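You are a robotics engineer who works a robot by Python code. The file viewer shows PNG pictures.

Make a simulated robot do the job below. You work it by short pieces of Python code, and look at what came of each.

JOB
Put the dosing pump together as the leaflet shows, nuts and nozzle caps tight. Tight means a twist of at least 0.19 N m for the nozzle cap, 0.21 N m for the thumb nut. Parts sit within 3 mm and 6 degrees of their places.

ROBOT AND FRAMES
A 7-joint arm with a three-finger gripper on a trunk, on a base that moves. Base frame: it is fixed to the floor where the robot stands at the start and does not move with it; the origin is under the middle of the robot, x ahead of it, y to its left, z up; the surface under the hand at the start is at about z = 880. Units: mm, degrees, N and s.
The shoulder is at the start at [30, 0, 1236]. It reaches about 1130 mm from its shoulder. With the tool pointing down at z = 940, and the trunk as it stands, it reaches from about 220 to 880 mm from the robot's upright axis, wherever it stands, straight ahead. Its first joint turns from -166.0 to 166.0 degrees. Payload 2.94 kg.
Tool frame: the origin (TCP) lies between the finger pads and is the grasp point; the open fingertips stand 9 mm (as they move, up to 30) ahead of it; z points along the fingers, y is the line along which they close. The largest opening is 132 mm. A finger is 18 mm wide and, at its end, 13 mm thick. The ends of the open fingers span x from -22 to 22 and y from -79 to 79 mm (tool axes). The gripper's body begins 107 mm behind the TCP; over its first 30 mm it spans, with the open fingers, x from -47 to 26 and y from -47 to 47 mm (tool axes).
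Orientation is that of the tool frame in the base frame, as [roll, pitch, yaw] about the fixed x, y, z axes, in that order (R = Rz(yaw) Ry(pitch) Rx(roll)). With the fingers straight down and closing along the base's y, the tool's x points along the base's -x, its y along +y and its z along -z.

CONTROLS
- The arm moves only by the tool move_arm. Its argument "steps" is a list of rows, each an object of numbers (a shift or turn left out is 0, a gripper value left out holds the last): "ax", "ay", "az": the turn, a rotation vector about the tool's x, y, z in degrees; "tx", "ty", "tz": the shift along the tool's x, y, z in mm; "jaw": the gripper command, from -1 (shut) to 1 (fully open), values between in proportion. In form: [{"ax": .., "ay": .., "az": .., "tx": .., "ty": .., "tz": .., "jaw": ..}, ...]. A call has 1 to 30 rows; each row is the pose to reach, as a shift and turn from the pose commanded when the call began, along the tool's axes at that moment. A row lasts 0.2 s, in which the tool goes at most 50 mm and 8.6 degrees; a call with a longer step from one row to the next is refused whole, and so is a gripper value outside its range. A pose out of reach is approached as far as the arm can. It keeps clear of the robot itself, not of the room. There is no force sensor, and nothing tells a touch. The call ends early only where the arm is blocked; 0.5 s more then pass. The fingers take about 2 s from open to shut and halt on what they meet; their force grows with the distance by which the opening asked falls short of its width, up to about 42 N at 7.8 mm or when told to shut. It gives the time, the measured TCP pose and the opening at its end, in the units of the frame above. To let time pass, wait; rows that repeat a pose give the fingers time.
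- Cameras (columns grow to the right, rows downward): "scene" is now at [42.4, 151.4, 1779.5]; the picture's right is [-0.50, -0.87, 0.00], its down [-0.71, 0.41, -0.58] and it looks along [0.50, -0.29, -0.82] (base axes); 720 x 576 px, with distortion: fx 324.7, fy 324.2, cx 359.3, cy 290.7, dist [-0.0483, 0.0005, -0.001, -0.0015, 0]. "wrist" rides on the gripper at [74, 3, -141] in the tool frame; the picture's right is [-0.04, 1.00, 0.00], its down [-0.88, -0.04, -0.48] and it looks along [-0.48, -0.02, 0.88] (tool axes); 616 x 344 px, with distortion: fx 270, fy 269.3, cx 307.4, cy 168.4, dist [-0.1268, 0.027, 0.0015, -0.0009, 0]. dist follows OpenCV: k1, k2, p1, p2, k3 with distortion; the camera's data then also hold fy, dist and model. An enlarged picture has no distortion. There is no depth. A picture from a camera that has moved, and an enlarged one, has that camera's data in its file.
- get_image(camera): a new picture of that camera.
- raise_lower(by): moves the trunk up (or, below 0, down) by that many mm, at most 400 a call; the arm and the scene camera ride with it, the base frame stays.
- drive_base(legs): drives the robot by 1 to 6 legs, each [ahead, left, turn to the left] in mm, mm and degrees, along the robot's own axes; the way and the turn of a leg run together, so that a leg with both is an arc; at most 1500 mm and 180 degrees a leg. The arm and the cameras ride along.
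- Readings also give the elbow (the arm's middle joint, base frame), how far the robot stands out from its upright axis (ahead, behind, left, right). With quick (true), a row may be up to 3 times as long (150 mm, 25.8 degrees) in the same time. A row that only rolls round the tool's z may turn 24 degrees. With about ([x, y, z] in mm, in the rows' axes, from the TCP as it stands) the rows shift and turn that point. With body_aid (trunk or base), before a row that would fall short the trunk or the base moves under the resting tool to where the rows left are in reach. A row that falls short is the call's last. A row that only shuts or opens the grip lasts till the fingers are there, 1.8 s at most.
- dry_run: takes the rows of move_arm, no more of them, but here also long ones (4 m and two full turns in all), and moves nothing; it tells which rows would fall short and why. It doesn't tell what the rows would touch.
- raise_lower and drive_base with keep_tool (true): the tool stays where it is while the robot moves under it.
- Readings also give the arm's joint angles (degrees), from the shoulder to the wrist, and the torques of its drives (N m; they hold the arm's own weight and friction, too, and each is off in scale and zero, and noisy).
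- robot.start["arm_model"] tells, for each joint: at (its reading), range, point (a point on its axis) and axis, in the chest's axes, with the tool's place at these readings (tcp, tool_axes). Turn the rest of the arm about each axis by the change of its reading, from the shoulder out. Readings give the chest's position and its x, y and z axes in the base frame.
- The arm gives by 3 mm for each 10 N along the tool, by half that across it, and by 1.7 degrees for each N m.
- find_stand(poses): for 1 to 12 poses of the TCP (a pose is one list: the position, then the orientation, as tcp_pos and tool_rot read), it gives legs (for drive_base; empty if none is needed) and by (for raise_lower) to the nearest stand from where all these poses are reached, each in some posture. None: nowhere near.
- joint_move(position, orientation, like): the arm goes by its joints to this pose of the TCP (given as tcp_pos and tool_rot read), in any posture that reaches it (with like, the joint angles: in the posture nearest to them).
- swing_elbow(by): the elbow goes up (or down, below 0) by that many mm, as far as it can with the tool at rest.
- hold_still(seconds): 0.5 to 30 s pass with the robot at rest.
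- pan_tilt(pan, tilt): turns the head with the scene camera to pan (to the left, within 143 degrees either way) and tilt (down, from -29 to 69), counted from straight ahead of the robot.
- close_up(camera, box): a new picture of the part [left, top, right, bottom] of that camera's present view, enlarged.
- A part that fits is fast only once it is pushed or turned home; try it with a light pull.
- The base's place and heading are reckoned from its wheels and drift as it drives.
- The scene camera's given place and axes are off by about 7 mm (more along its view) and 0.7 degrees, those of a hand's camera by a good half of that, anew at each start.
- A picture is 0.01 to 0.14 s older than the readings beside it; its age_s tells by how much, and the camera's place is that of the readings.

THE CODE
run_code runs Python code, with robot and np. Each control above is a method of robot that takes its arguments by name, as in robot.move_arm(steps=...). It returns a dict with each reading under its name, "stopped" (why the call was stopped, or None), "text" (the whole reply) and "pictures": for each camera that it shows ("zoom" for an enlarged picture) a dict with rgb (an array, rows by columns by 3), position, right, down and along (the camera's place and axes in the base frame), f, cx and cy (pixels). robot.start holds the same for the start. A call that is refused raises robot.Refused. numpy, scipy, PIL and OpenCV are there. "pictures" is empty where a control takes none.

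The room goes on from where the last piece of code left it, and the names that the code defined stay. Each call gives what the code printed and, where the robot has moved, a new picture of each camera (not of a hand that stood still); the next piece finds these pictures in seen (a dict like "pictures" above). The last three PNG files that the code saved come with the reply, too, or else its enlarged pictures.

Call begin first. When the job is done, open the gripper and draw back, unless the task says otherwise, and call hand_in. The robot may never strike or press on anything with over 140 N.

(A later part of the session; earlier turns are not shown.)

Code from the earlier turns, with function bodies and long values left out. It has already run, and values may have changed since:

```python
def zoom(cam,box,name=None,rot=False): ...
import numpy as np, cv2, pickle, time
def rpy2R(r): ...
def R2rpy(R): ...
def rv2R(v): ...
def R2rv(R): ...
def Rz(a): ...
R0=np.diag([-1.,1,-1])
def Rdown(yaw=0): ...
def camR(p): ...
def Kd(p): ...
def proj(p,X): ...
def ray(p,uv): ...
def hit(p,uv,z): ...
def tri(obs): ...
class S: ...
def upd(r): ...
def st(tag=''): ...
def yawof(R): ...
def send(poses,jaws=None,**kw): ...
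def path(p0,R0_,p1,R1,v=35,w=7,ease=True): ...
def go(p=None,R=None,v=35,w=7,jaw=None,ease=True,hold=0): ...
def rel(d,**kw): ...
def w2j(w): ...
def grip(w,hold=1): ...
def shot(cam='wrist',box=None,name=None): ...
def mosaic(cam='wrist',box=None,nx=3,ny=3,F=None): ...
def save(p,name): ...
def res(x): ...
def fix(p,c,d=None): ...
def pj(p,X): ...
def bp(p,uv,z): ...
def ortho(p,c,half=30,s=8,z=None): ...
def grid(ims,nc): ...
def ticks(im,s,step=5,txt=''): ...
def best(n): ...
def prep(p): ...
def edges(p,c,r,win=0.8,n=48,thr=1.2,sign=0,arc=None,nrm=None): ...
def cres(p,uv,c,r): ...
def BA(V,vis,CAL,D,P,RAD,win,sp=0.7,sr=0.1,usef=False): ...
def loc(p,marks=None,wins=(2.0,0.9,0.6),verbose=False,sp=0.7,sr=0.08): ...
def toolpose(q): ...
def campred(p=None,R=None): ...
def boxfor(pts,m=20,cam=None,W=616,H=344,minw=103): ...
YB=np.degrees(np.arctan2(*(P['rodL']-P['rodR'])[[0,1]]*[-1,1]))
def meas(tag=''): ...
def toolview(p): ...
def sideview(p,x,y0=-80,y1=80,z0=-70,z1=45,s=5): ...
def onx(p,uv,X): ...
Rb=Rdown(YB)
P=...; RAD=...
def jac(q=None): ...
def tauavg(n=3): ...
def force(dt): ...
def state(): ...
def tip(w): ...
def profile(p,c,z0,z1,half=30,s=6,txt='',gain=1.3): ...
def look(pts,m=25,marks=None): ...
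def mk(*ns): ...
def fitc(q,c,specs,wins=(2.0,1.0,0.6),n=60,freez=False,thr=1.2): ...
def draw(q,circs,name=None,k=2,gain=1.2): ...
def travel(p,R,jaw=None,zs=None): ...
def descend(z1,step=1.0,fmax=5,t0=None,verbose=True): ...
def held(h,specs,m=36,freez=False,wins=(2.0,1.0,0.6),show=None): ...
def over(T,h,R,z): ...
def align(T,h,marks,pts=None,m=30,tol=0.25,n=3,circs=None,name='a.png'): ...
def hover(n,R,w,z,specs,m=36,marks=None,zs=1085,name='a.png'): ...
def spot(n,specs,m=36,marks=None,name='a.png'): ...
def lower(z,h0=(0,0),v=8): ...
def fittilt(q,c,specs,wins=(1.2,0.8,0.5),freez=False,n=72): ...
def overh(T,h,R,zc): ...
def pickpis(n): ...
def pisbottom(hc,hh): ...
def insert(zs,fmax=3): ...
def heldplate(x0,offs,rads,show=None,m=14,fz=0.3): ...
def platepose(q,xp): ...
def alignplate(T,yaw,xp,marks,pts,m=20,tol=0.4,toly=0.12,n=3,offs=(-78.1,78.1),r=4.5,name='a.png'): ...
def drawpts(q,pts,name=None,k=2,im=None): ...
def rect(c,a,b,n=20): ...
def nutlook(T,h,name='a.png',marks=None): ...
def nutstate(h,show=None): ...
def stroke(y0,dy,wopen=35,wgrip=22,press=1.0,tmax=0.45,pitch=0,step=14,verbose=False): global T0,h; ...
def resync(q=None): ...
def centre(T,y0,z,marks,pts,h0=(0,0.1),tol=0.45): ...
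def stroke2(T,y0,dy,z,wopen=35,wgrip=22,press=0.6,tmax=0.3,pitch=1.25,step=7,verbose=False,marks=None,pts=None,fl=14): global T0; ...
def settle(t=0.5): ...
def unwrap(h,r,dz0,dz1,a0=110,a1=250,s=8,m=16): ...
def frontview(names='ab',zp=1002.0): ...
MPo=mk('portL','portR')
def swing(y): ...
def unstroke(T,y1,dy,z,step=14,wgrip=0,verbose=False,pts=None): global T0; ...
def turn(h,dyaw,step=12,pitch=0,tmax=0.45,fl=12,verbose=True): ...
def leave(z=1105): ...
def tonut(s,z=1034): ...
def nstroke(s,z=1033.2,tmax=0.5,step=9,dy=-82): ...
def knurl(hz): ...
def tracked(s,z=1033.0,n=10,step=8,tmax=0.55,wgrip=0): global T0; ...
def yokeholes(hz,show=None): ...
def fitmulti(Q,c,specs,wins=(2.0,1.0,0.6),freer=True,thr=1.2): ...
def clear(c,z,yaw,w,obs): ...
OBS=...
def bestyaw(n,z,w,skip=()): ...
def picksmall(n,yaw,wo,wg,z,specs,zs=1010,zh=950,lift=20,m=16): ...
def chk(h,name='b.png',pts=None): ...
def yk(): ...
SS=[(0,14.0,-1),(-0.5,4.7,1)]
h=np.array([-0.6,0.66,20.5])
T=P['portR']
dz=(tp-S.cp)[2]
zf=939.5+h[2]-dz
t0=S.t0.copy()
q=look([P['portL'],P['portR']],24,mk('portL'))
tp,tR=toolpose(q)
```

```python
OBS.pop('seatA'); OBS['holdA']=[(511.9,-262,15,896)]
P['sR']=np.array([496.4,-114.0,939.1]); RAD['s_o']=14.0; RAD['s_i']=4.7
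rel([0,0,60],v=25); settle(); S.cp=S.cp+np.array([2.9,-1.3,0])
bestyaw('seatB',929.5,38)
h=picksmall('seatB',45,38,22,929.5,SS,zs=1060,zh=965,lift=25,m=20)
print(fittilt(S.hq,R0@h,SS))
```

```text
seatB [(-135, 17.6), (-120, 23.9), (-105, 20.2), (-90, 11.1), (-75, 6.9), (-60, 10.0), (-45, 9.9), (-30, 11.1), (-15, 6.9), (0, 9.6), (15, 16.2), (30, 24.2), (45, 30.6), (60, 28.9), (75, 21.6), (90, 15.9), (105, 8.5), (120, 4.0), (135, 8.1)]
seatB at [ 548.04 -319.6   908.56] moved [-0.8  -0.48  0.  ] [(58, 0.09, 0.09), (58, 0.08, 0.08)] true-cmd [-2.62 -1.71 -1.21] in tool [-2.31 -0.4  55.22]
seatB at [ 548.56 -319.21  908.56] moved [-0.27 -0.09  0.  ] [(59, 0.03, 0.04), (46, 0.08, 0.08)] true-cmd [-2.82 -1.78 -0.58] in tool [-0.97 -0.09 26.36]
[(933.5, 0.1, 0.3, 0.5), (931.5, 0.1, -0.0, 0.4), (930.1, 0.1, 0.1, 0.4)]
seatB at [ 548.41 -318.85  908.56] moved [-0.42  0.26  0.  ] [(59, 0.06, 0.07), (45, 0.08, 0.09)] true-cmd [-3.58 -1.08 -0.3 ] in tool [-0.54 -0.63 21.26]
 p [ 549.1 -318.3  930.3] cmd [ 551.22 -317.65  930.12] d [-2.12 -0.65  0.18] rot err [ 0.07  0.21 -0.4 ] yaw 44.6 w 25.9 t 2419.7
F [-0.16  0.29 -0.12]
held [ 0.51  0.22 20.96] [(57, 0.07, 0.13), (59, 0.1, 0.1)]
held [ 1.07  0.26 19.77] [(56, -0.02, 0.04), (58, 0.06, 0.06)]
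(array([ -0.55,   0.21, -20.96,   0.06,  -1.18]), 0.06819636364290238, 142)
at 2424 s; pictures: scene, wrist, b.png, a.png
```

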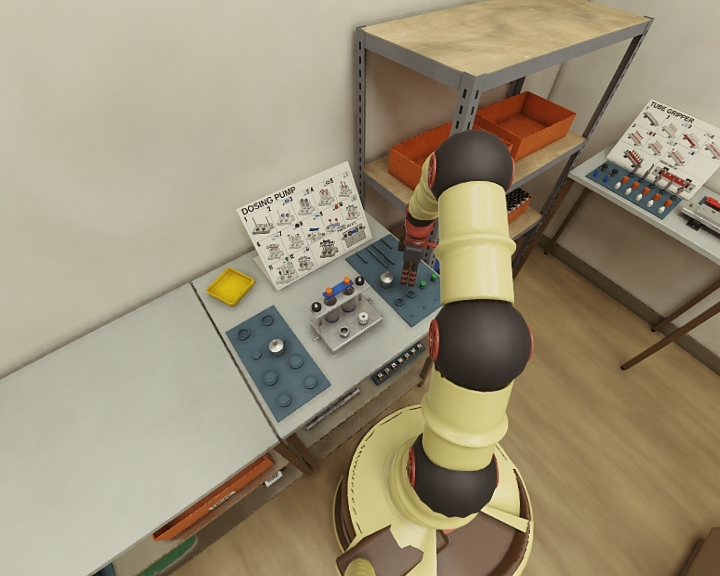

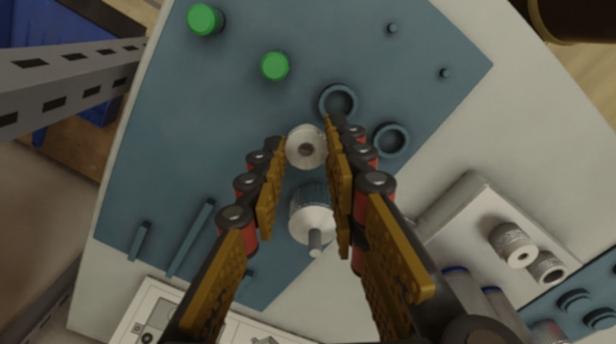

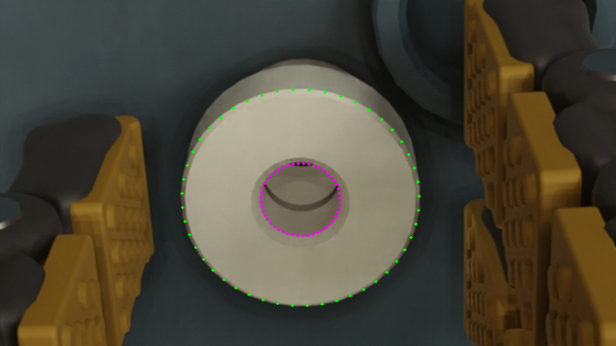

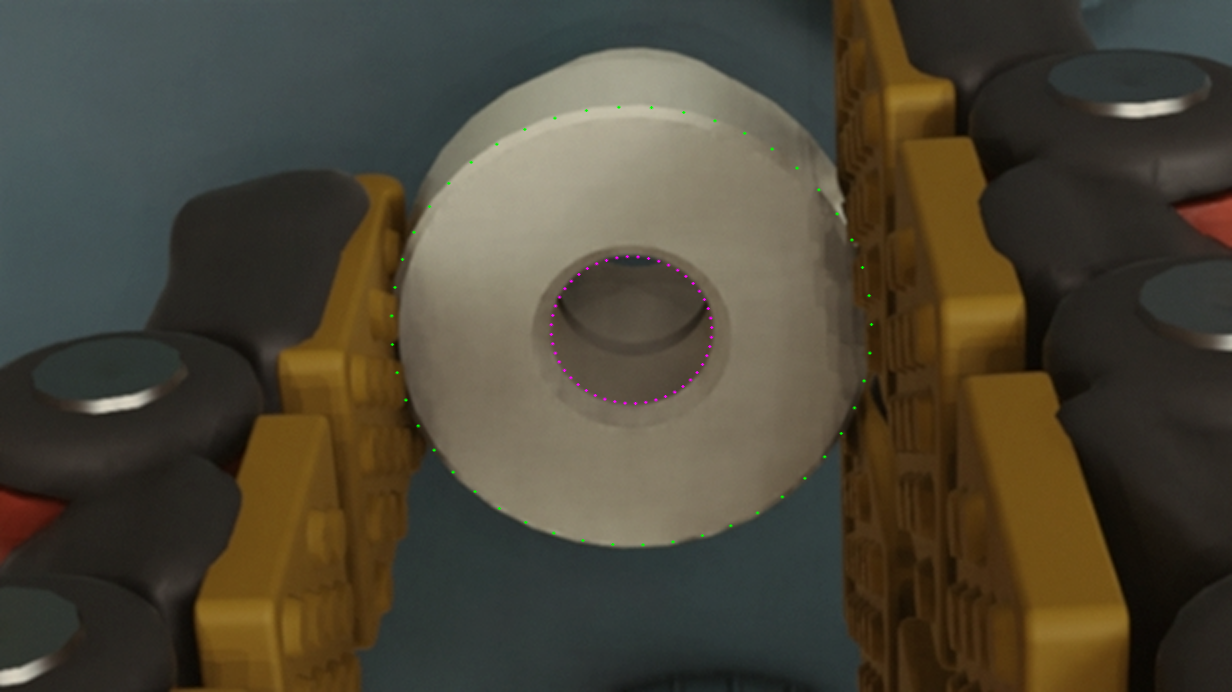

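```python
h=np.array([0.7,0.24,20.6])
travel([480,-220,1070],Rb,zs=1070)
T=P['portL']
travel(overh(T,h,Rb,985),Rb,zs=1050)
MS=[('sR','s_o',-1),('sR','s_i',1)]
q=align(T,h,MS+[('portL','port_i',1),('portL','port_o',-1)],[P['portL'],P['portR']],24,circs=[(0,14),(-23,10.0)],tol=0.4,name='b.png')
rel([0,0,-24],v=8,hold=1)
q=align(T,h,MS+[('portL','port_i',1)],[P['portL'],P['portR']],24,circs=[(0,14),(-23,10.0)],tol=0.45,name='a.png')
st()
```

```text
part at [485.15 -40.06 983.35] err [ 1.14 -1.8 ] true-cmd [-1.12  1.8  -1.65] tilt [-0.01  0.05 -0.24] marks 4
part at [485.57 -42.1  984.64] err [0.72 0.24] true-cmd [-1.86  1.56 -0.36] tilt [ 0.02  0.04 -0.2 ] marks 3
part at [486.38 -42.51 984.84] err [-0.08  0.64] true-cmd [-1.77  0.9  -0.16] tilt [ 0.04  0.06 -0.27] marks 4
{'sR:s_o': (39, 0.11), 'sR:s_i': (40, 0.04), 'portL:port_i': (23, 0.4), 'portL:port_o': (10, 0.24)}
part at [487.14 -44.32 959.64] err [-0.84  2.46] true-cmd [-0.98 -0.9  -1.37] tilt [-0.    0.13 -0.19] marks 3
part at [485.27 -41.54 960.56] err [ 1.03 -0.33] true-cmd [-2.02 -0.58 -0.44] tilt [ 0.02  0.11 -0.24] marks 3
part at [486.47 -41.22 960.47] err [-0.18 -0.64] true-cmd [-1.88  0.05 -0.53] tilt [ 0.06 -0.   -0.23] marks 3
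{'sR:s_o': (39, 0.11), 'sR:s_i': (40, 0.06), 'portL:port_i': (18, 0.26)}
 p [486.2 -42.4 982. ] cmd [489.08 -41.44 981.6 ] d [-2.88 -0.96  0.4 ] rot err [-0.1  -0.01 -0.26] yaw 7.7 w 25.9 t 2438.9
at 2439 s; pictures: scene, wrist, b.png, a.png
```

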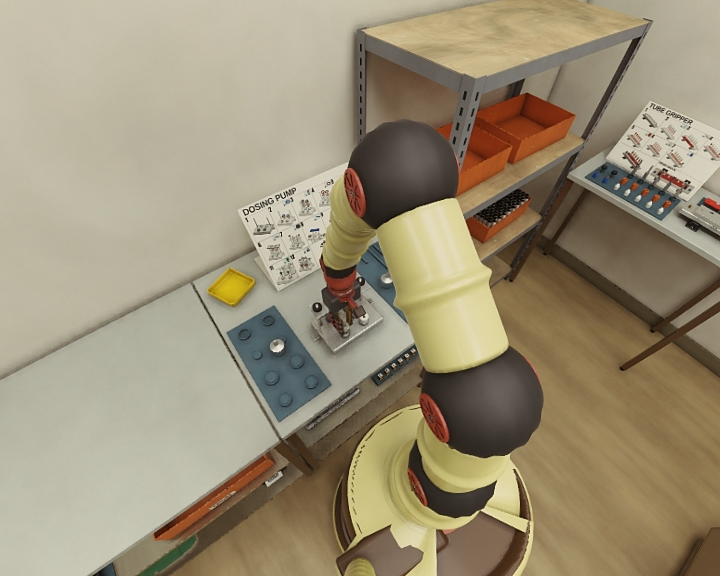

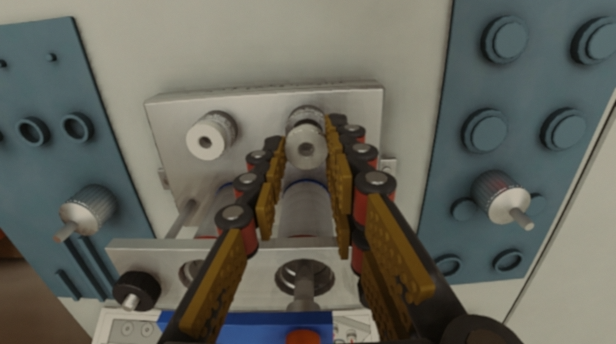

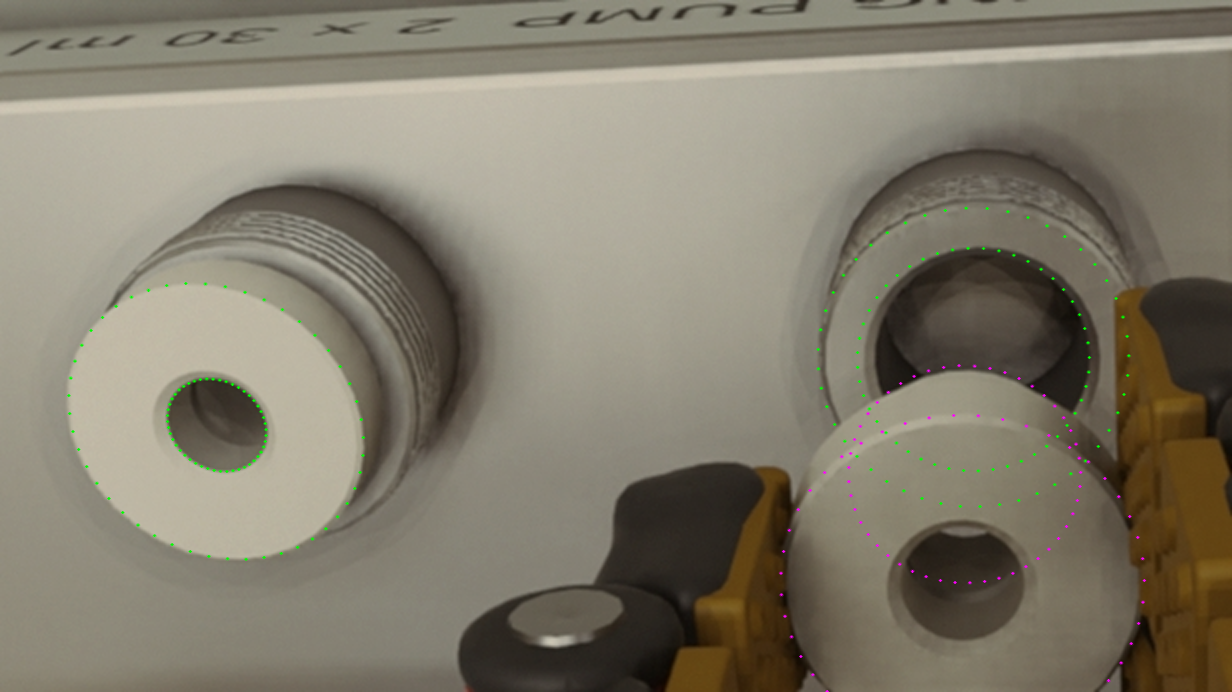

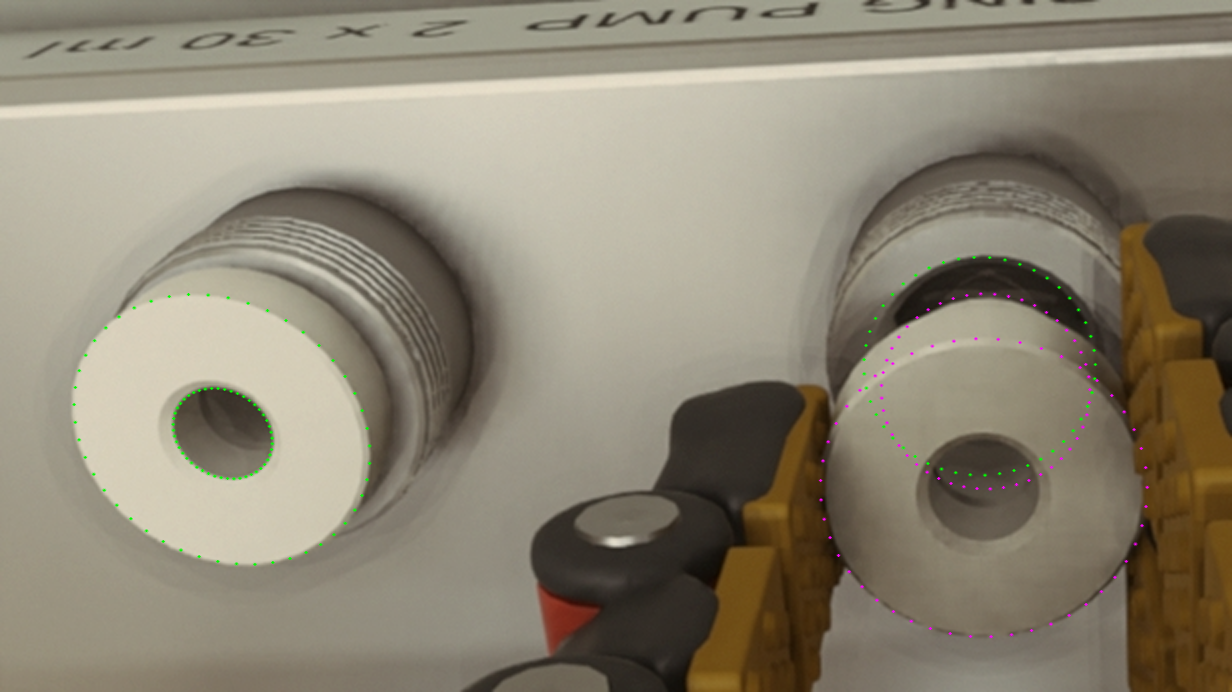

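```python
f=insert([(973,1.0),(958,1.5)],fmax=4); st()
t0=S.t0.copy()
if S.p[2]<963.5:
    f=descend(S.cp[2]-3,1.0,9,t0=t0); st()
    rel([0,0,3.0],v=4); settle(); print(force(tauavg(1)-t0)); st()
    grip(38); settle(0.8); rel([0,0,10],v=5); rel([0,0,25],v=10); settle()
q=look([P['portL'],P['portR']],24,MS); tp,tR=toolpose(q); print(tp-S.cp,q['fit'])
for fz in (False,True): print(fitc(q,np.r_[T[:2],939.3],SS,freez=fz))
draw(q,[(np.r_[T[:2],939.3],14,0),(np.r_[T[:2],938.8],4.7,0),(P['sR'],14,1)],'a.png')
```

```text
[(980.6, -0.2, 0.3, 0.3), (979.6, 0.2, -0.2, -0.4), (978.6, 0.2, 0.4, 0.4), (977.6, 0.1, -0.1, -0.9), (976.6, -0.0, -0.2, 0.0), (975.6, 0.2, 0.1, -0.2), (974.6, -0.3, 0.1, 0.0), (973.6, -2.1, -0.2, 2.8), (973.0, 0.4, -0.3, -1.0)]
[(971.5, 0.4, 0.2, -0.8), (970.0, -1.3, 0.8, -1.1), (968.5, -2.4, 0.8, 1.1), (967.0, -2.4, 0.9, -0.1), (965.5, -2.7, 1.1, -0.4), (964.0, 0.4, 0.2, -0.9), (962.5, -1.5, 0.5, -0.3), (961.0, 0.1, 0.1, 0.4), (959.5, -1.5, 0.9, 4.4)]
 p [488.1 -42.9 961.5] cmd [489.08 -41.44 959.5 ] d [-0.98 -1.46  2.  ] rot err [ 0.1   0.01 -0.26] yaw 7.7 w 25.9 t 2458.1
[(958.5, -2.3, 0.8, 6.2), (957.5, -2.9, 1.3, 8.3), (956.5, -4.0, 0.8, 11.6)]
 p [488.1 -43.  960.7] cmd [489.08 -41.44 956.5 ] d [-0.98 -1.56  4.2 ] rot err [-0.01  0.1  -0.16] yaw 7.8 w 25.9 t 2460.8
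[-1.46  2.64  6.16]
 p [488.1 -43.2 960.8] cmd [489.08 -41.44 959.5 ] d [-0.98 -1.76  1.3 ] rot err [-0.   -0.   -0.16] yaw 7.8 w 25.9 t 2462.2
[-0.53  0.72 -0.5 ] {'sR:s_o': (39, 0.1), 'sR:s_i': (40, 0.05)}
(array([487.07, -41.44, 939.3 ]), [(57, 0.02, 0.09), (58, 0.1, 0.1)])
(array([486.8 , -41.48, 940.13]), [(57, -0.02, 0.08), (58, 0.07, 0.07)])
at 2467 s; pictures: scene, wrist, a.png
```

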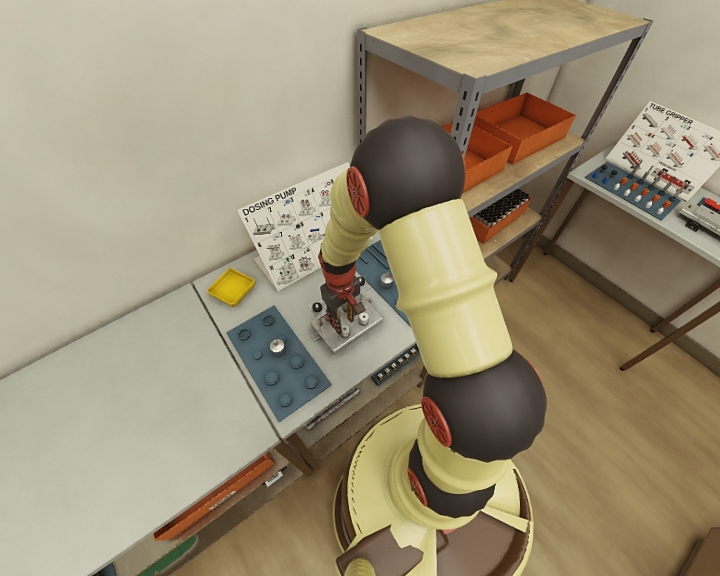

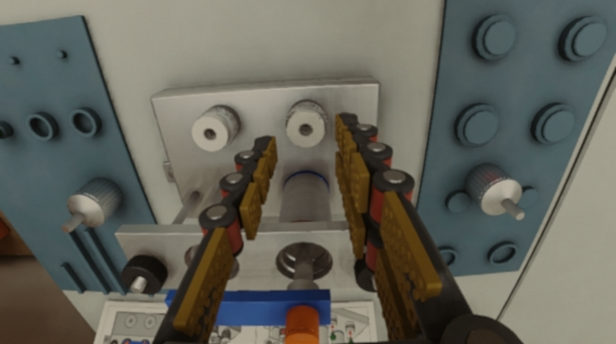

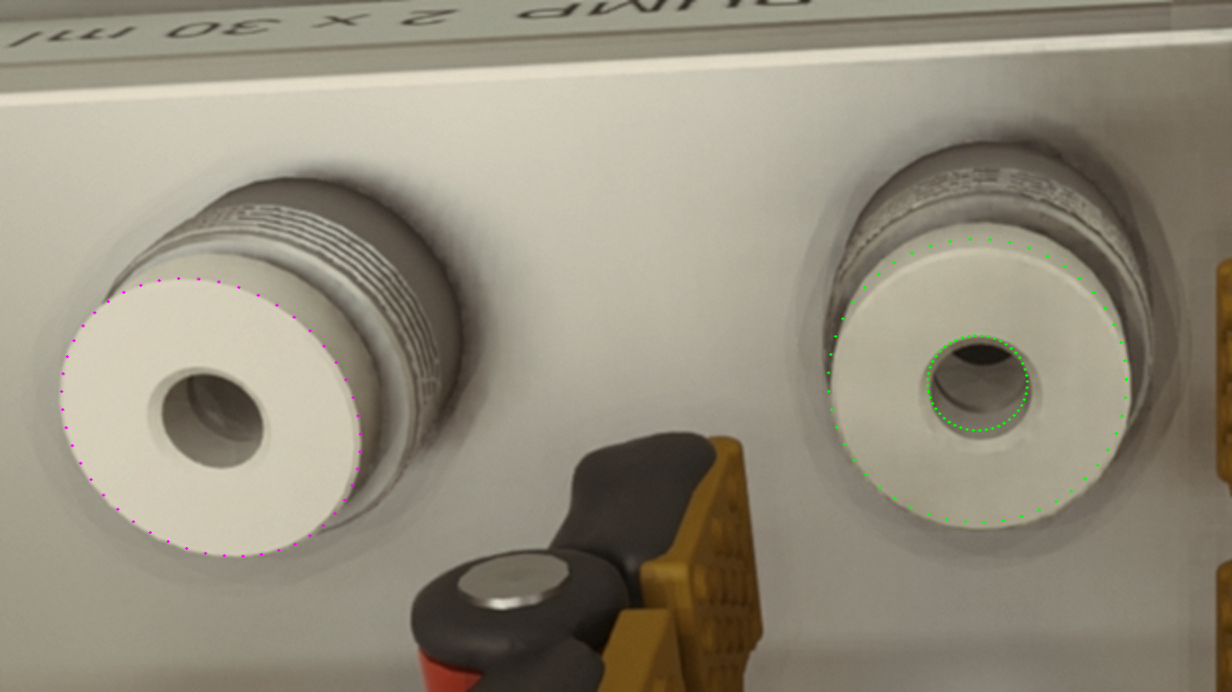

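```python
P['sL']=np.array([487.0,-41.5,939.2])
OBS.pop('seatB'); print(P['valveA'],P['valveB'])
bestyaw('valveA',933,28); bestyaw('valveB',933,28)
travel([480,-220,1070],Rb,zs=1070)
VS=[(0,9.0,-1)]
h=picksmall('valveA',YB+52,28,12,933,VS,zs=1060,zh=970,lift=28,m=18)
```

```text
[ 526.6  -366.99  913.39] [ 533.97 -419.49  913.47]
valveA [(-135, 8.3), (-120, 10.5), (-105, 16.8), (-90, 21.2), (-75, 27.0), (-60, 30.2), (-45, 23.6), (-30, 17.8), (-15, 14.8), (0, 16.0), (15, 16.1), (30, 14.8), (45, 17.5), (60, 23.2), (75, 29.8), (90, 27.4), (105, 21.6), (120, 17.2), (135, 10.8)]
valveB [(-135, 17.5), (-120, 23.2), (-105, 29.8), (-90, 27.4), (-75, 21.6), (-60, 17.2), (-45, 10.8), (-30, 8.2), (-15, 12.3), (0, 16.0), (15, 16.1), (30, 12.7), (45, 8.3), (60, 10.5), (75, 16.8), (90, 21.2), (105, 27.0), (120, 30.2), (135, 23.6)]
valveA at [ 526.45 -365.7   913.39] moved [-0.15  1.29  0.  ] [(58, 0.07, 0.07)] true-cmd [-2.15 -1.11 -0.73] in tool [-3.01 -0.64 55.88]
valveA at [ 525.75 -366.6   913.39] moved [-0.85  0.39  0.  ] [(36, 0.04, 0.04)] true-cmd [-2.76 -1.39 -0.04] in tool [ 0.31 -0.06 25.56]
[(937.0, -0.2, -0.2, -0.0), (935.0, -0.2, -0.3, 0.0), (933.3, -0.3, -0.1, 0.0)]
valveA at [ 526.49 -365.98  913.39] moved [-0.1   1.01  0.  ] [(41, 0.02, 0.02)] true-cmd [-2.6   0.27 -0.04] in tool [ 0.92 -1.06 19.83]
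 p [ 526.7 -365.3  932.9] cmd [ 528.64 -364.93  933.27] d [-1.94 -0.37 -0.37] rot err [ 0.19  0.12 -0.26] yaw 59.7 w 17.1 t 2485.6
F [-0.26 -0.22  0.37]
held [-0.7  -1.75 19.66] [(25, 0.05, 0.2)]
held [ 0.94 -1.77 16.1 ] [(24, -0.02, 0.14)]
at 2490 s; pictures: scene, wrist, b.png, a.png
```

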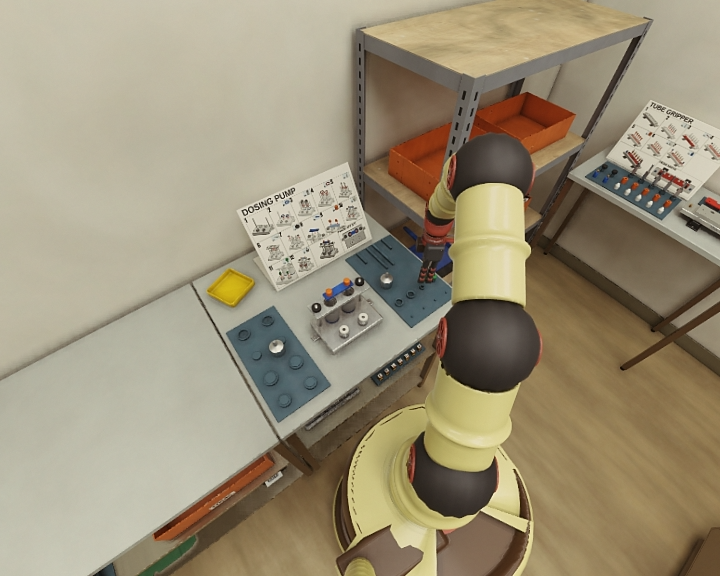

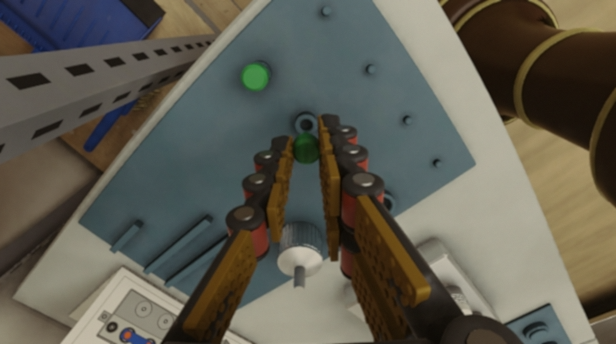

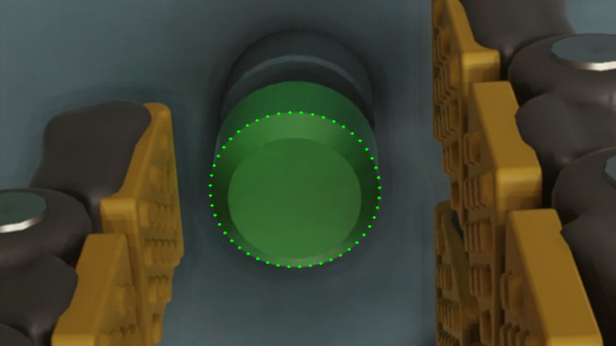

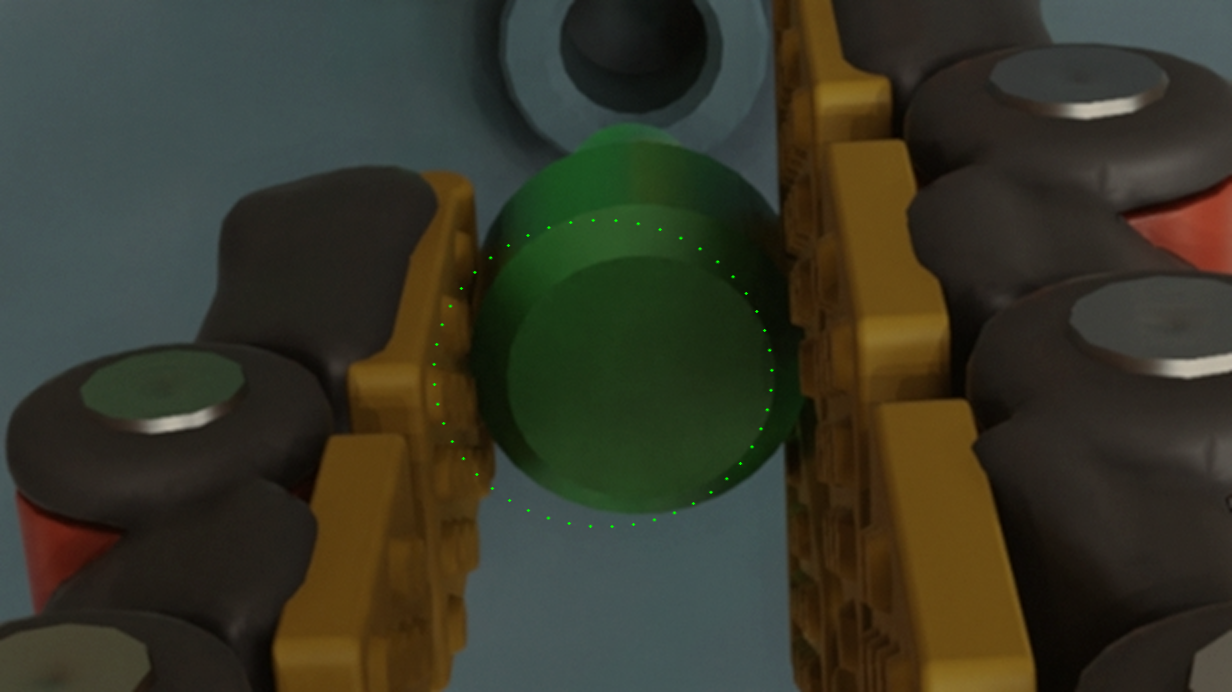

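```python
VS2=[(0,9.0,0),(2.1,7.0,0)]
q=S.hq; c,info=fitc(q,R0@np.array([0.2,0.15,19.66]),VS2,wins=(0.8,0.5,0.4),thr=0.4); print(R0@c,info)
c2,info=fitc(q,c,VS2,wins=(0.5,0.4),thr=0.4,freez=True); print(R0@c2,info)
draw(q,[(c,9.0),(c+[0,0,2.1],7.0),(c-[0,0,9.1],9.0),(c-[0,0,27.4],4.0)],'a.png',gain=1.8)
```

```text
[ 0.02  0.31 19.66] [(53, 0.05, 0.06), (60, 0.05, 0.05)]
[ 0.46  0.35 18.71] [(53, -0.0, 0.05), (60, -0.0, 0.04)]
at 2490 s; pictures: a.png
```

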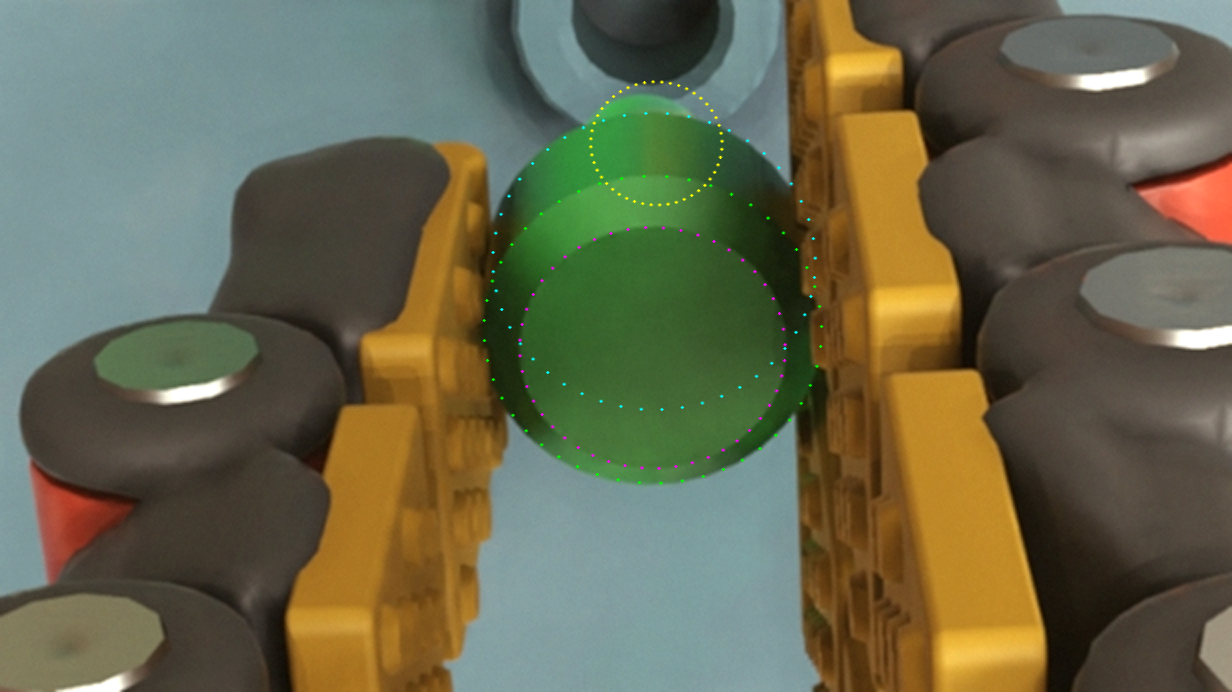

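```python
for dz in (-25.5,-26.5,-27.4):
    ce,info=fitc(q,c+[0.3,-0.9,dz],[(0,4.0,0,(135,225))],wins=(0.9,0.5,0.4),thr=0.4); print(dz,R0@ce,info)
ce,info=fitc(q,c+[0.3,-0.9,-26],[(0,4.0,0,(135,225))],wins=(0.9,0.5,0.4),thr=0.4)
hr=R0@c; he=R0@ce; he[0]=(he[0]+hr[0])/2; print(hr,he)
travel([480,-220,1060],Rb,zs=1060)
T=P['sR']; MS2=[('sR','s_o',-1),('sR','s_i',1),('sL','s_o',-1),('sL','s_i',1)]
travel(overh(T,he,Rb,962),Rb,zs=1050)
q=align(T,he,MS2,[P['sL'],P['sR']],22,circs=[(0,4),(26,9.0)],tol=0.4,name='a.png')
st()
```

```text
-25.5 [-0.02 -0.34 45.16] [(41, -0.0, 0.01)]
-26.5 [ 0.26  0.61 46.16] [(46, -0.0, 0.11)]
-27.4 [-0.07  0.64 47.06] [(46, 0.0, 0.1)]
[ 0.02  0.31 19.66] [-0.09 -0.36 45.66]
part at [ 496.19 -114.4   960.  ] err [0.21 0.4 ] true-cmd [-0.12 -0.45 -2.  ] tilt [ 0.05  0.12 -0.38] marks 4
part at [ 495.93 -112.86  959.93] err [ 0.47 -1.14] true-cmd [-0.53  0.67 -2.07] tilt [ 0.09  0.19 -0.32] marks 4
part at [ 495.93 -114.4   960.02] err [0.47 0.4 ] true-cmd [-0.97  0.33 -1.98] tilt [ 0.02  0.22 -0.4 ] marks 4
{'sR:s_o': (28, 0.07), 'sR:s_i': (35, 0.05), 'sL:s_o': (40, 0.1), 'sL:s_i': (40, 0.05)}
 p [ 495.7 -113.4 1006.2] cmd [ 496.94 -114.39 1007.66] d [-1.24  0.99 -1.46] rot err [-0.01  0.1  -0.46] yaw 7.5 w 17.1 t 2500.9
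at 2501 s; pictures: scene, wrist, a.png
```

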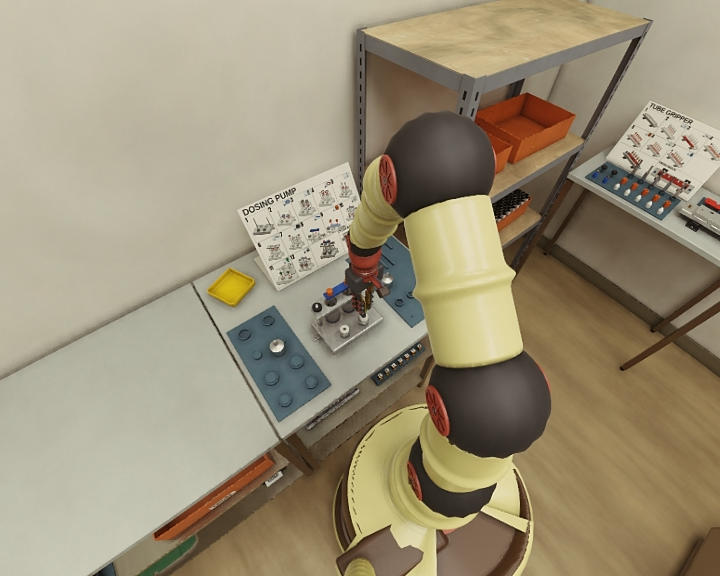

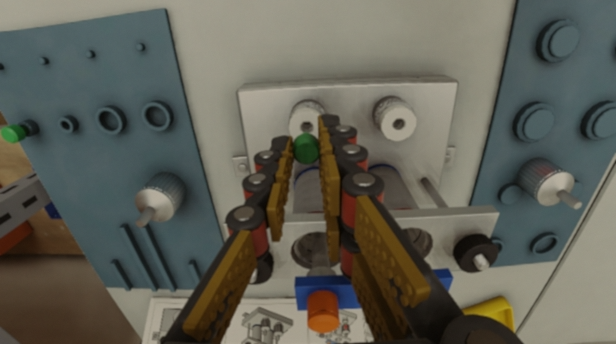

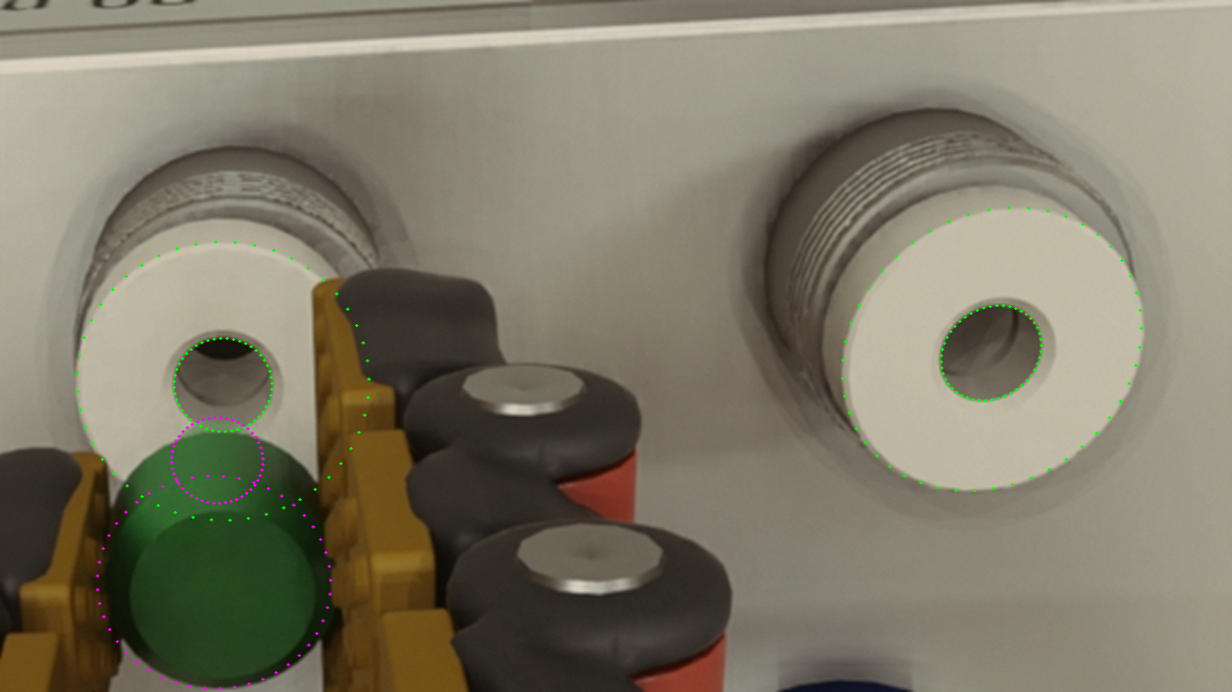

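```python
hh,_=held(hr,VS2,m=18,wins=(0.9,0.5,0.4)); q=S.hq
c,info=fitc(q,R0@hr,VS2,wins=(0.9,0.5,0.4),thr=0.4); print(R0@c,info)
print(fitc(q,c,[(0,9.0,0)],wins=(0.9,0.5,0.4),thr=0.4),fitc(q,c,[(2.1,7.0,0)],wins=(0.9,0.5,0.4),thr=0.4))
draw(q,[(c,9.0),(c+[0,0,2.1],7.0),(c-[0,0,9.1],9.0),(R0@he,4.0)],'a.png',gain=1.3)
```

```text
held [-0.07  0.32 19.66] [(43, 0.06, 0.08), (55, 0.05, 0.05)]
[-0.06  0.32 19.66] [(52, 0.05, 0.06), (60, 0.05, 0.05)]
(array([  0.07,   0.24, -19.66]), [(55, 0.03, 0.05)]) (array([  0.06,   0.36, -19.66]), [(59, 0.05, 0.05)])
at 2501 s; pictures: a.png
```

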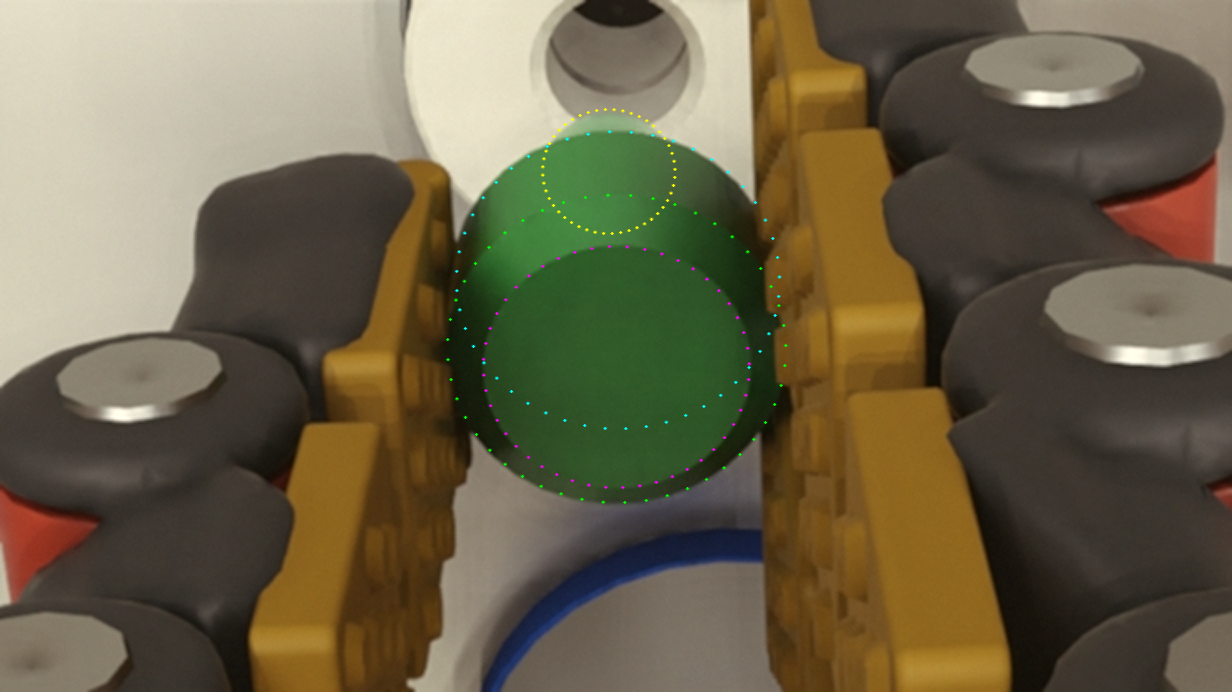

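```python
rel([0.3,0.2,-15.5],v=8,hold=1)
q=align(T,he,[('sR','s_o',-1),('sL','s_o',-1),('sL','s_i',1)],[P['sL'],P['sR']],22,circs=[(0,4),(26,9.0)],tol=0.6,name='b.png')
tp,tR=toolpose(q); dz=(tp-S.cp)[2]; zf=939.7+9.1+hr[2]-dz; print(zf)
f=insert([(zf+14,1.0),(zf-1.5,1.5)],fmax=3); st()
q=look([P['sL'],P['sR']],22,[('sR','s_o',-1),('sL','s_o',-1),('sL','s_i',1)]); tp,tR=toolpose(q); print(tp+tR@hr)
draw(q,[(tp+tR@hr,9,1),(np.r_[T[:2],948.8],9,0)],'a.png')
```

```text
part at [ 496.33 -114.51  944.55] err [0.07 0.51] true-cmd [-0.88 -0.02 -1.95] tilt [ 0.06  0.21 -0.46] marks 3
{'sR:s_o': (19, 0.04), 'sL:s_o': (40, 0.11), 'sL:s_i': (40, 0.04)}
970.4094655453406
[(991.2, 0.0, -0.4, -0.2), (990.2, 0.2, -0.0, -0.4), (989.2, 0.2, 0.0, 0.7), (988.2, -0.0, 0.0, -0.2), (987.2, 0.2, 0.0, -0.6), (986.2, 0.3, -0.3, -0.5), (985.2, 0.1, 0.3, -0.6), (984.4, 0.2, -0.4, -0.1)]
[(982.9, 0.3, -0.1, -0.1), (981.4, 0.3, 0.0, -0.4), (979.9, -0.0, -0.5, 0.0), (978.4, 0.2, -0.1, -0.7), (976.9, 0.4, 0.1, -0.1), (975.4, 0.3, -0.3, -0.4), (973.9, 0.4, -0.3, -0.6), (972.4, 0.2, -0.1, -0.1), (970.9, 1.6, 0.1, -1.7), (969.4, 0.4, -0.3, 0.6), (968.9, 0.7, 0.2, 0.7)]
 p [ 495.5 -115.1  969.1] cmd [ 497.24 -114.19  968.91] d [-1.74 -0.91  0.19] rot err [-0.   -0.   -0.46] yaw 7.5 w 17.1 t 2522.1
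[ 495.28 -114.78  949.83]
at 2522 s; pictures: scene, wrist, b.png, a.png
```

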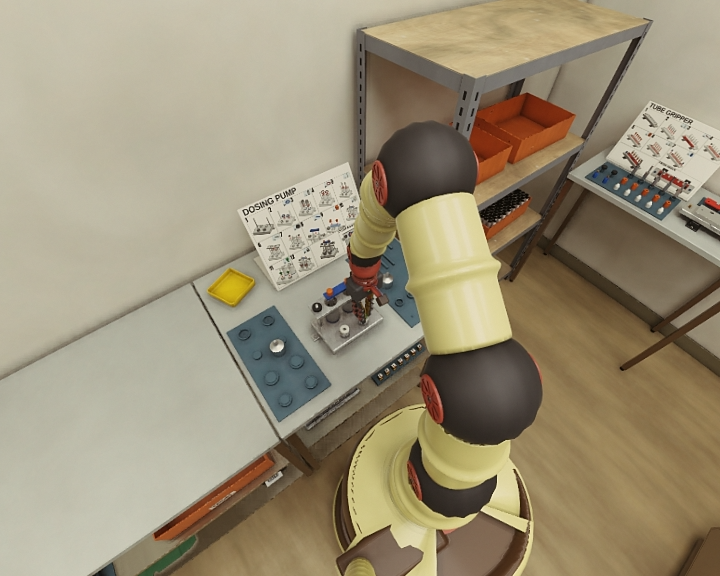

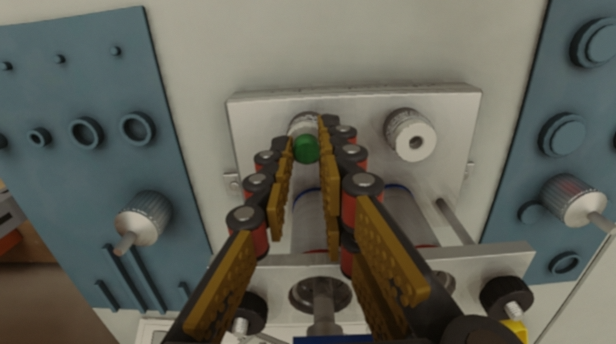

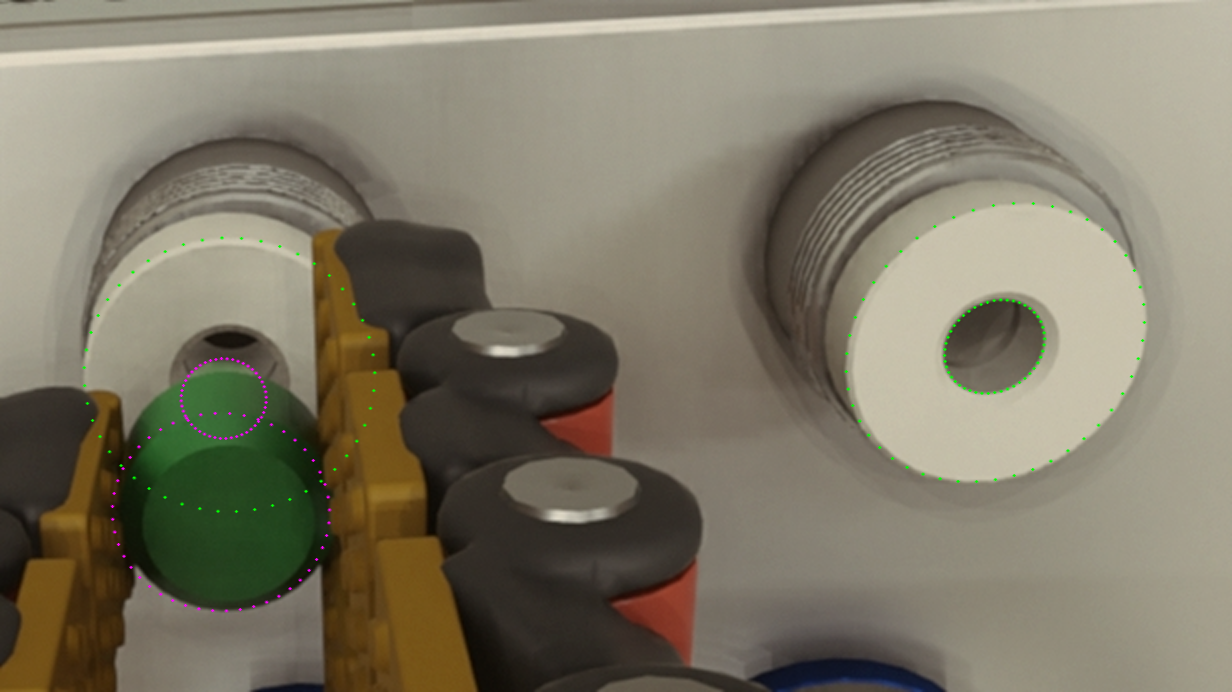

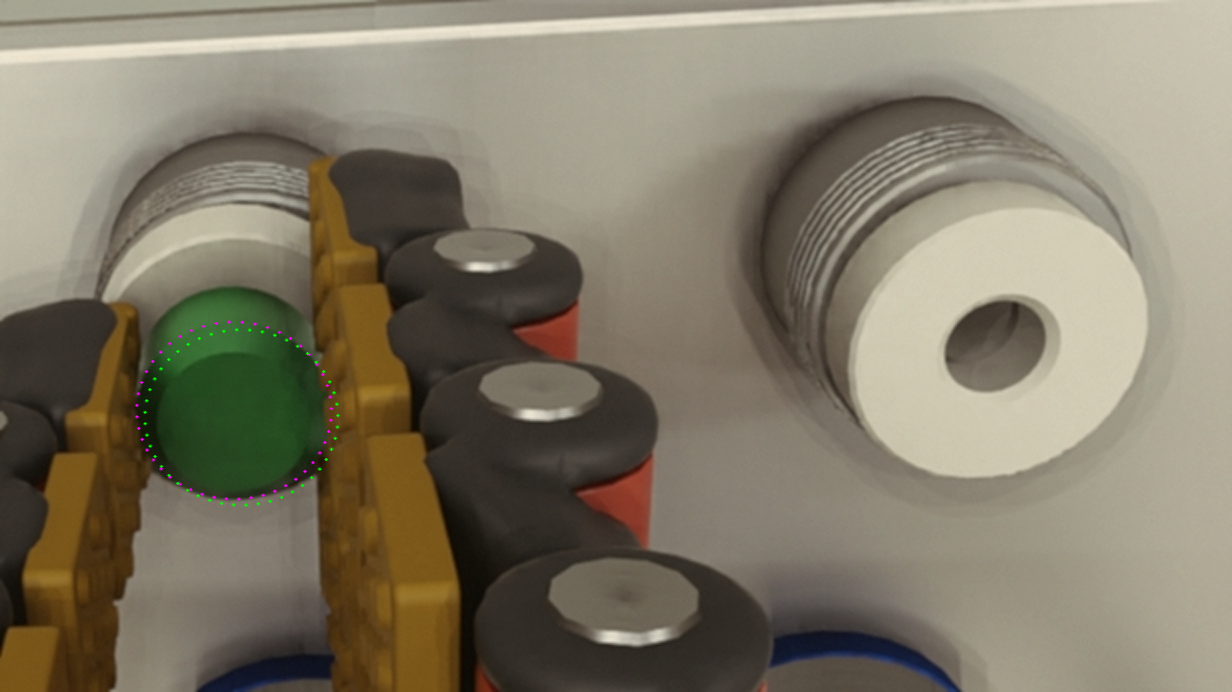

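```python
t0=S.t0.copy(); rel([0.3,0.3,0])
f=descend(S.cp[2]-3,0.8,4,t0=t0); st()
rel([0,0,1.2],v=4); settle(); print(force(tauavg(1)-t0)); st()
grip(30); settle(0.8); rel([0,0,10],v=5); rel([0,0,20],v=10); settle()
q=look([P['sL'],P['sR']],22,[('sR','s_o',-1),('sL','s_o',-1),('sL','s_i',1)]); tp,tR=toolpose(q); print(tp-S.cp,q['fit'])
for fz in (False,True): print(fitc(q,np.r_[T[:2],948.8],VS2,freez=fz,wins=(1.2,0.6,0.4),thr=0.5))
draw(q,[(np.r_[T[:2],948.8],9,0),(np.r_[T[:2],939.7],9,0),(P['sR'],14,1)],'a.png')
```

```text
[(968.1, -0.5, -0.8, 4.0)]
 p [ 495.7 -114.4  969.1] cmd [ 497.54 -113.89  968.11] d [-1.84 -0.51  0.99] rot err [-0.   -0.   -0.46] yaw 7.5 w 17.1 t 2523.4
[ 0.72 -0.14  1.47]
 p [ 495.5 -114.7  969.1] cmd [ 497.54 -113.89  969.31] d [-2.04 -0.81 -0.21] rot err [-0.   -0.   -0.46] yaw 7.5 w 17.1 t 2524.8
[-0.34 -0.31 -1.25] {'sR:s_o': (18, 0.31), 'sL:s_o': (40, 0.1), 'sL:s_i': (40, 0.05)}
(array([ 495.98, -114.4 ,  948.8 ]), [(58, -0.01, 0.02), (59, 0.03, 0.03)])
(array([ 495.87, -114.41,  949.09]), [(58, -0.02, 0.03), (59, 0.02, 0.02)])
at 2529 s; pictures: scene, wrist, a.png
```

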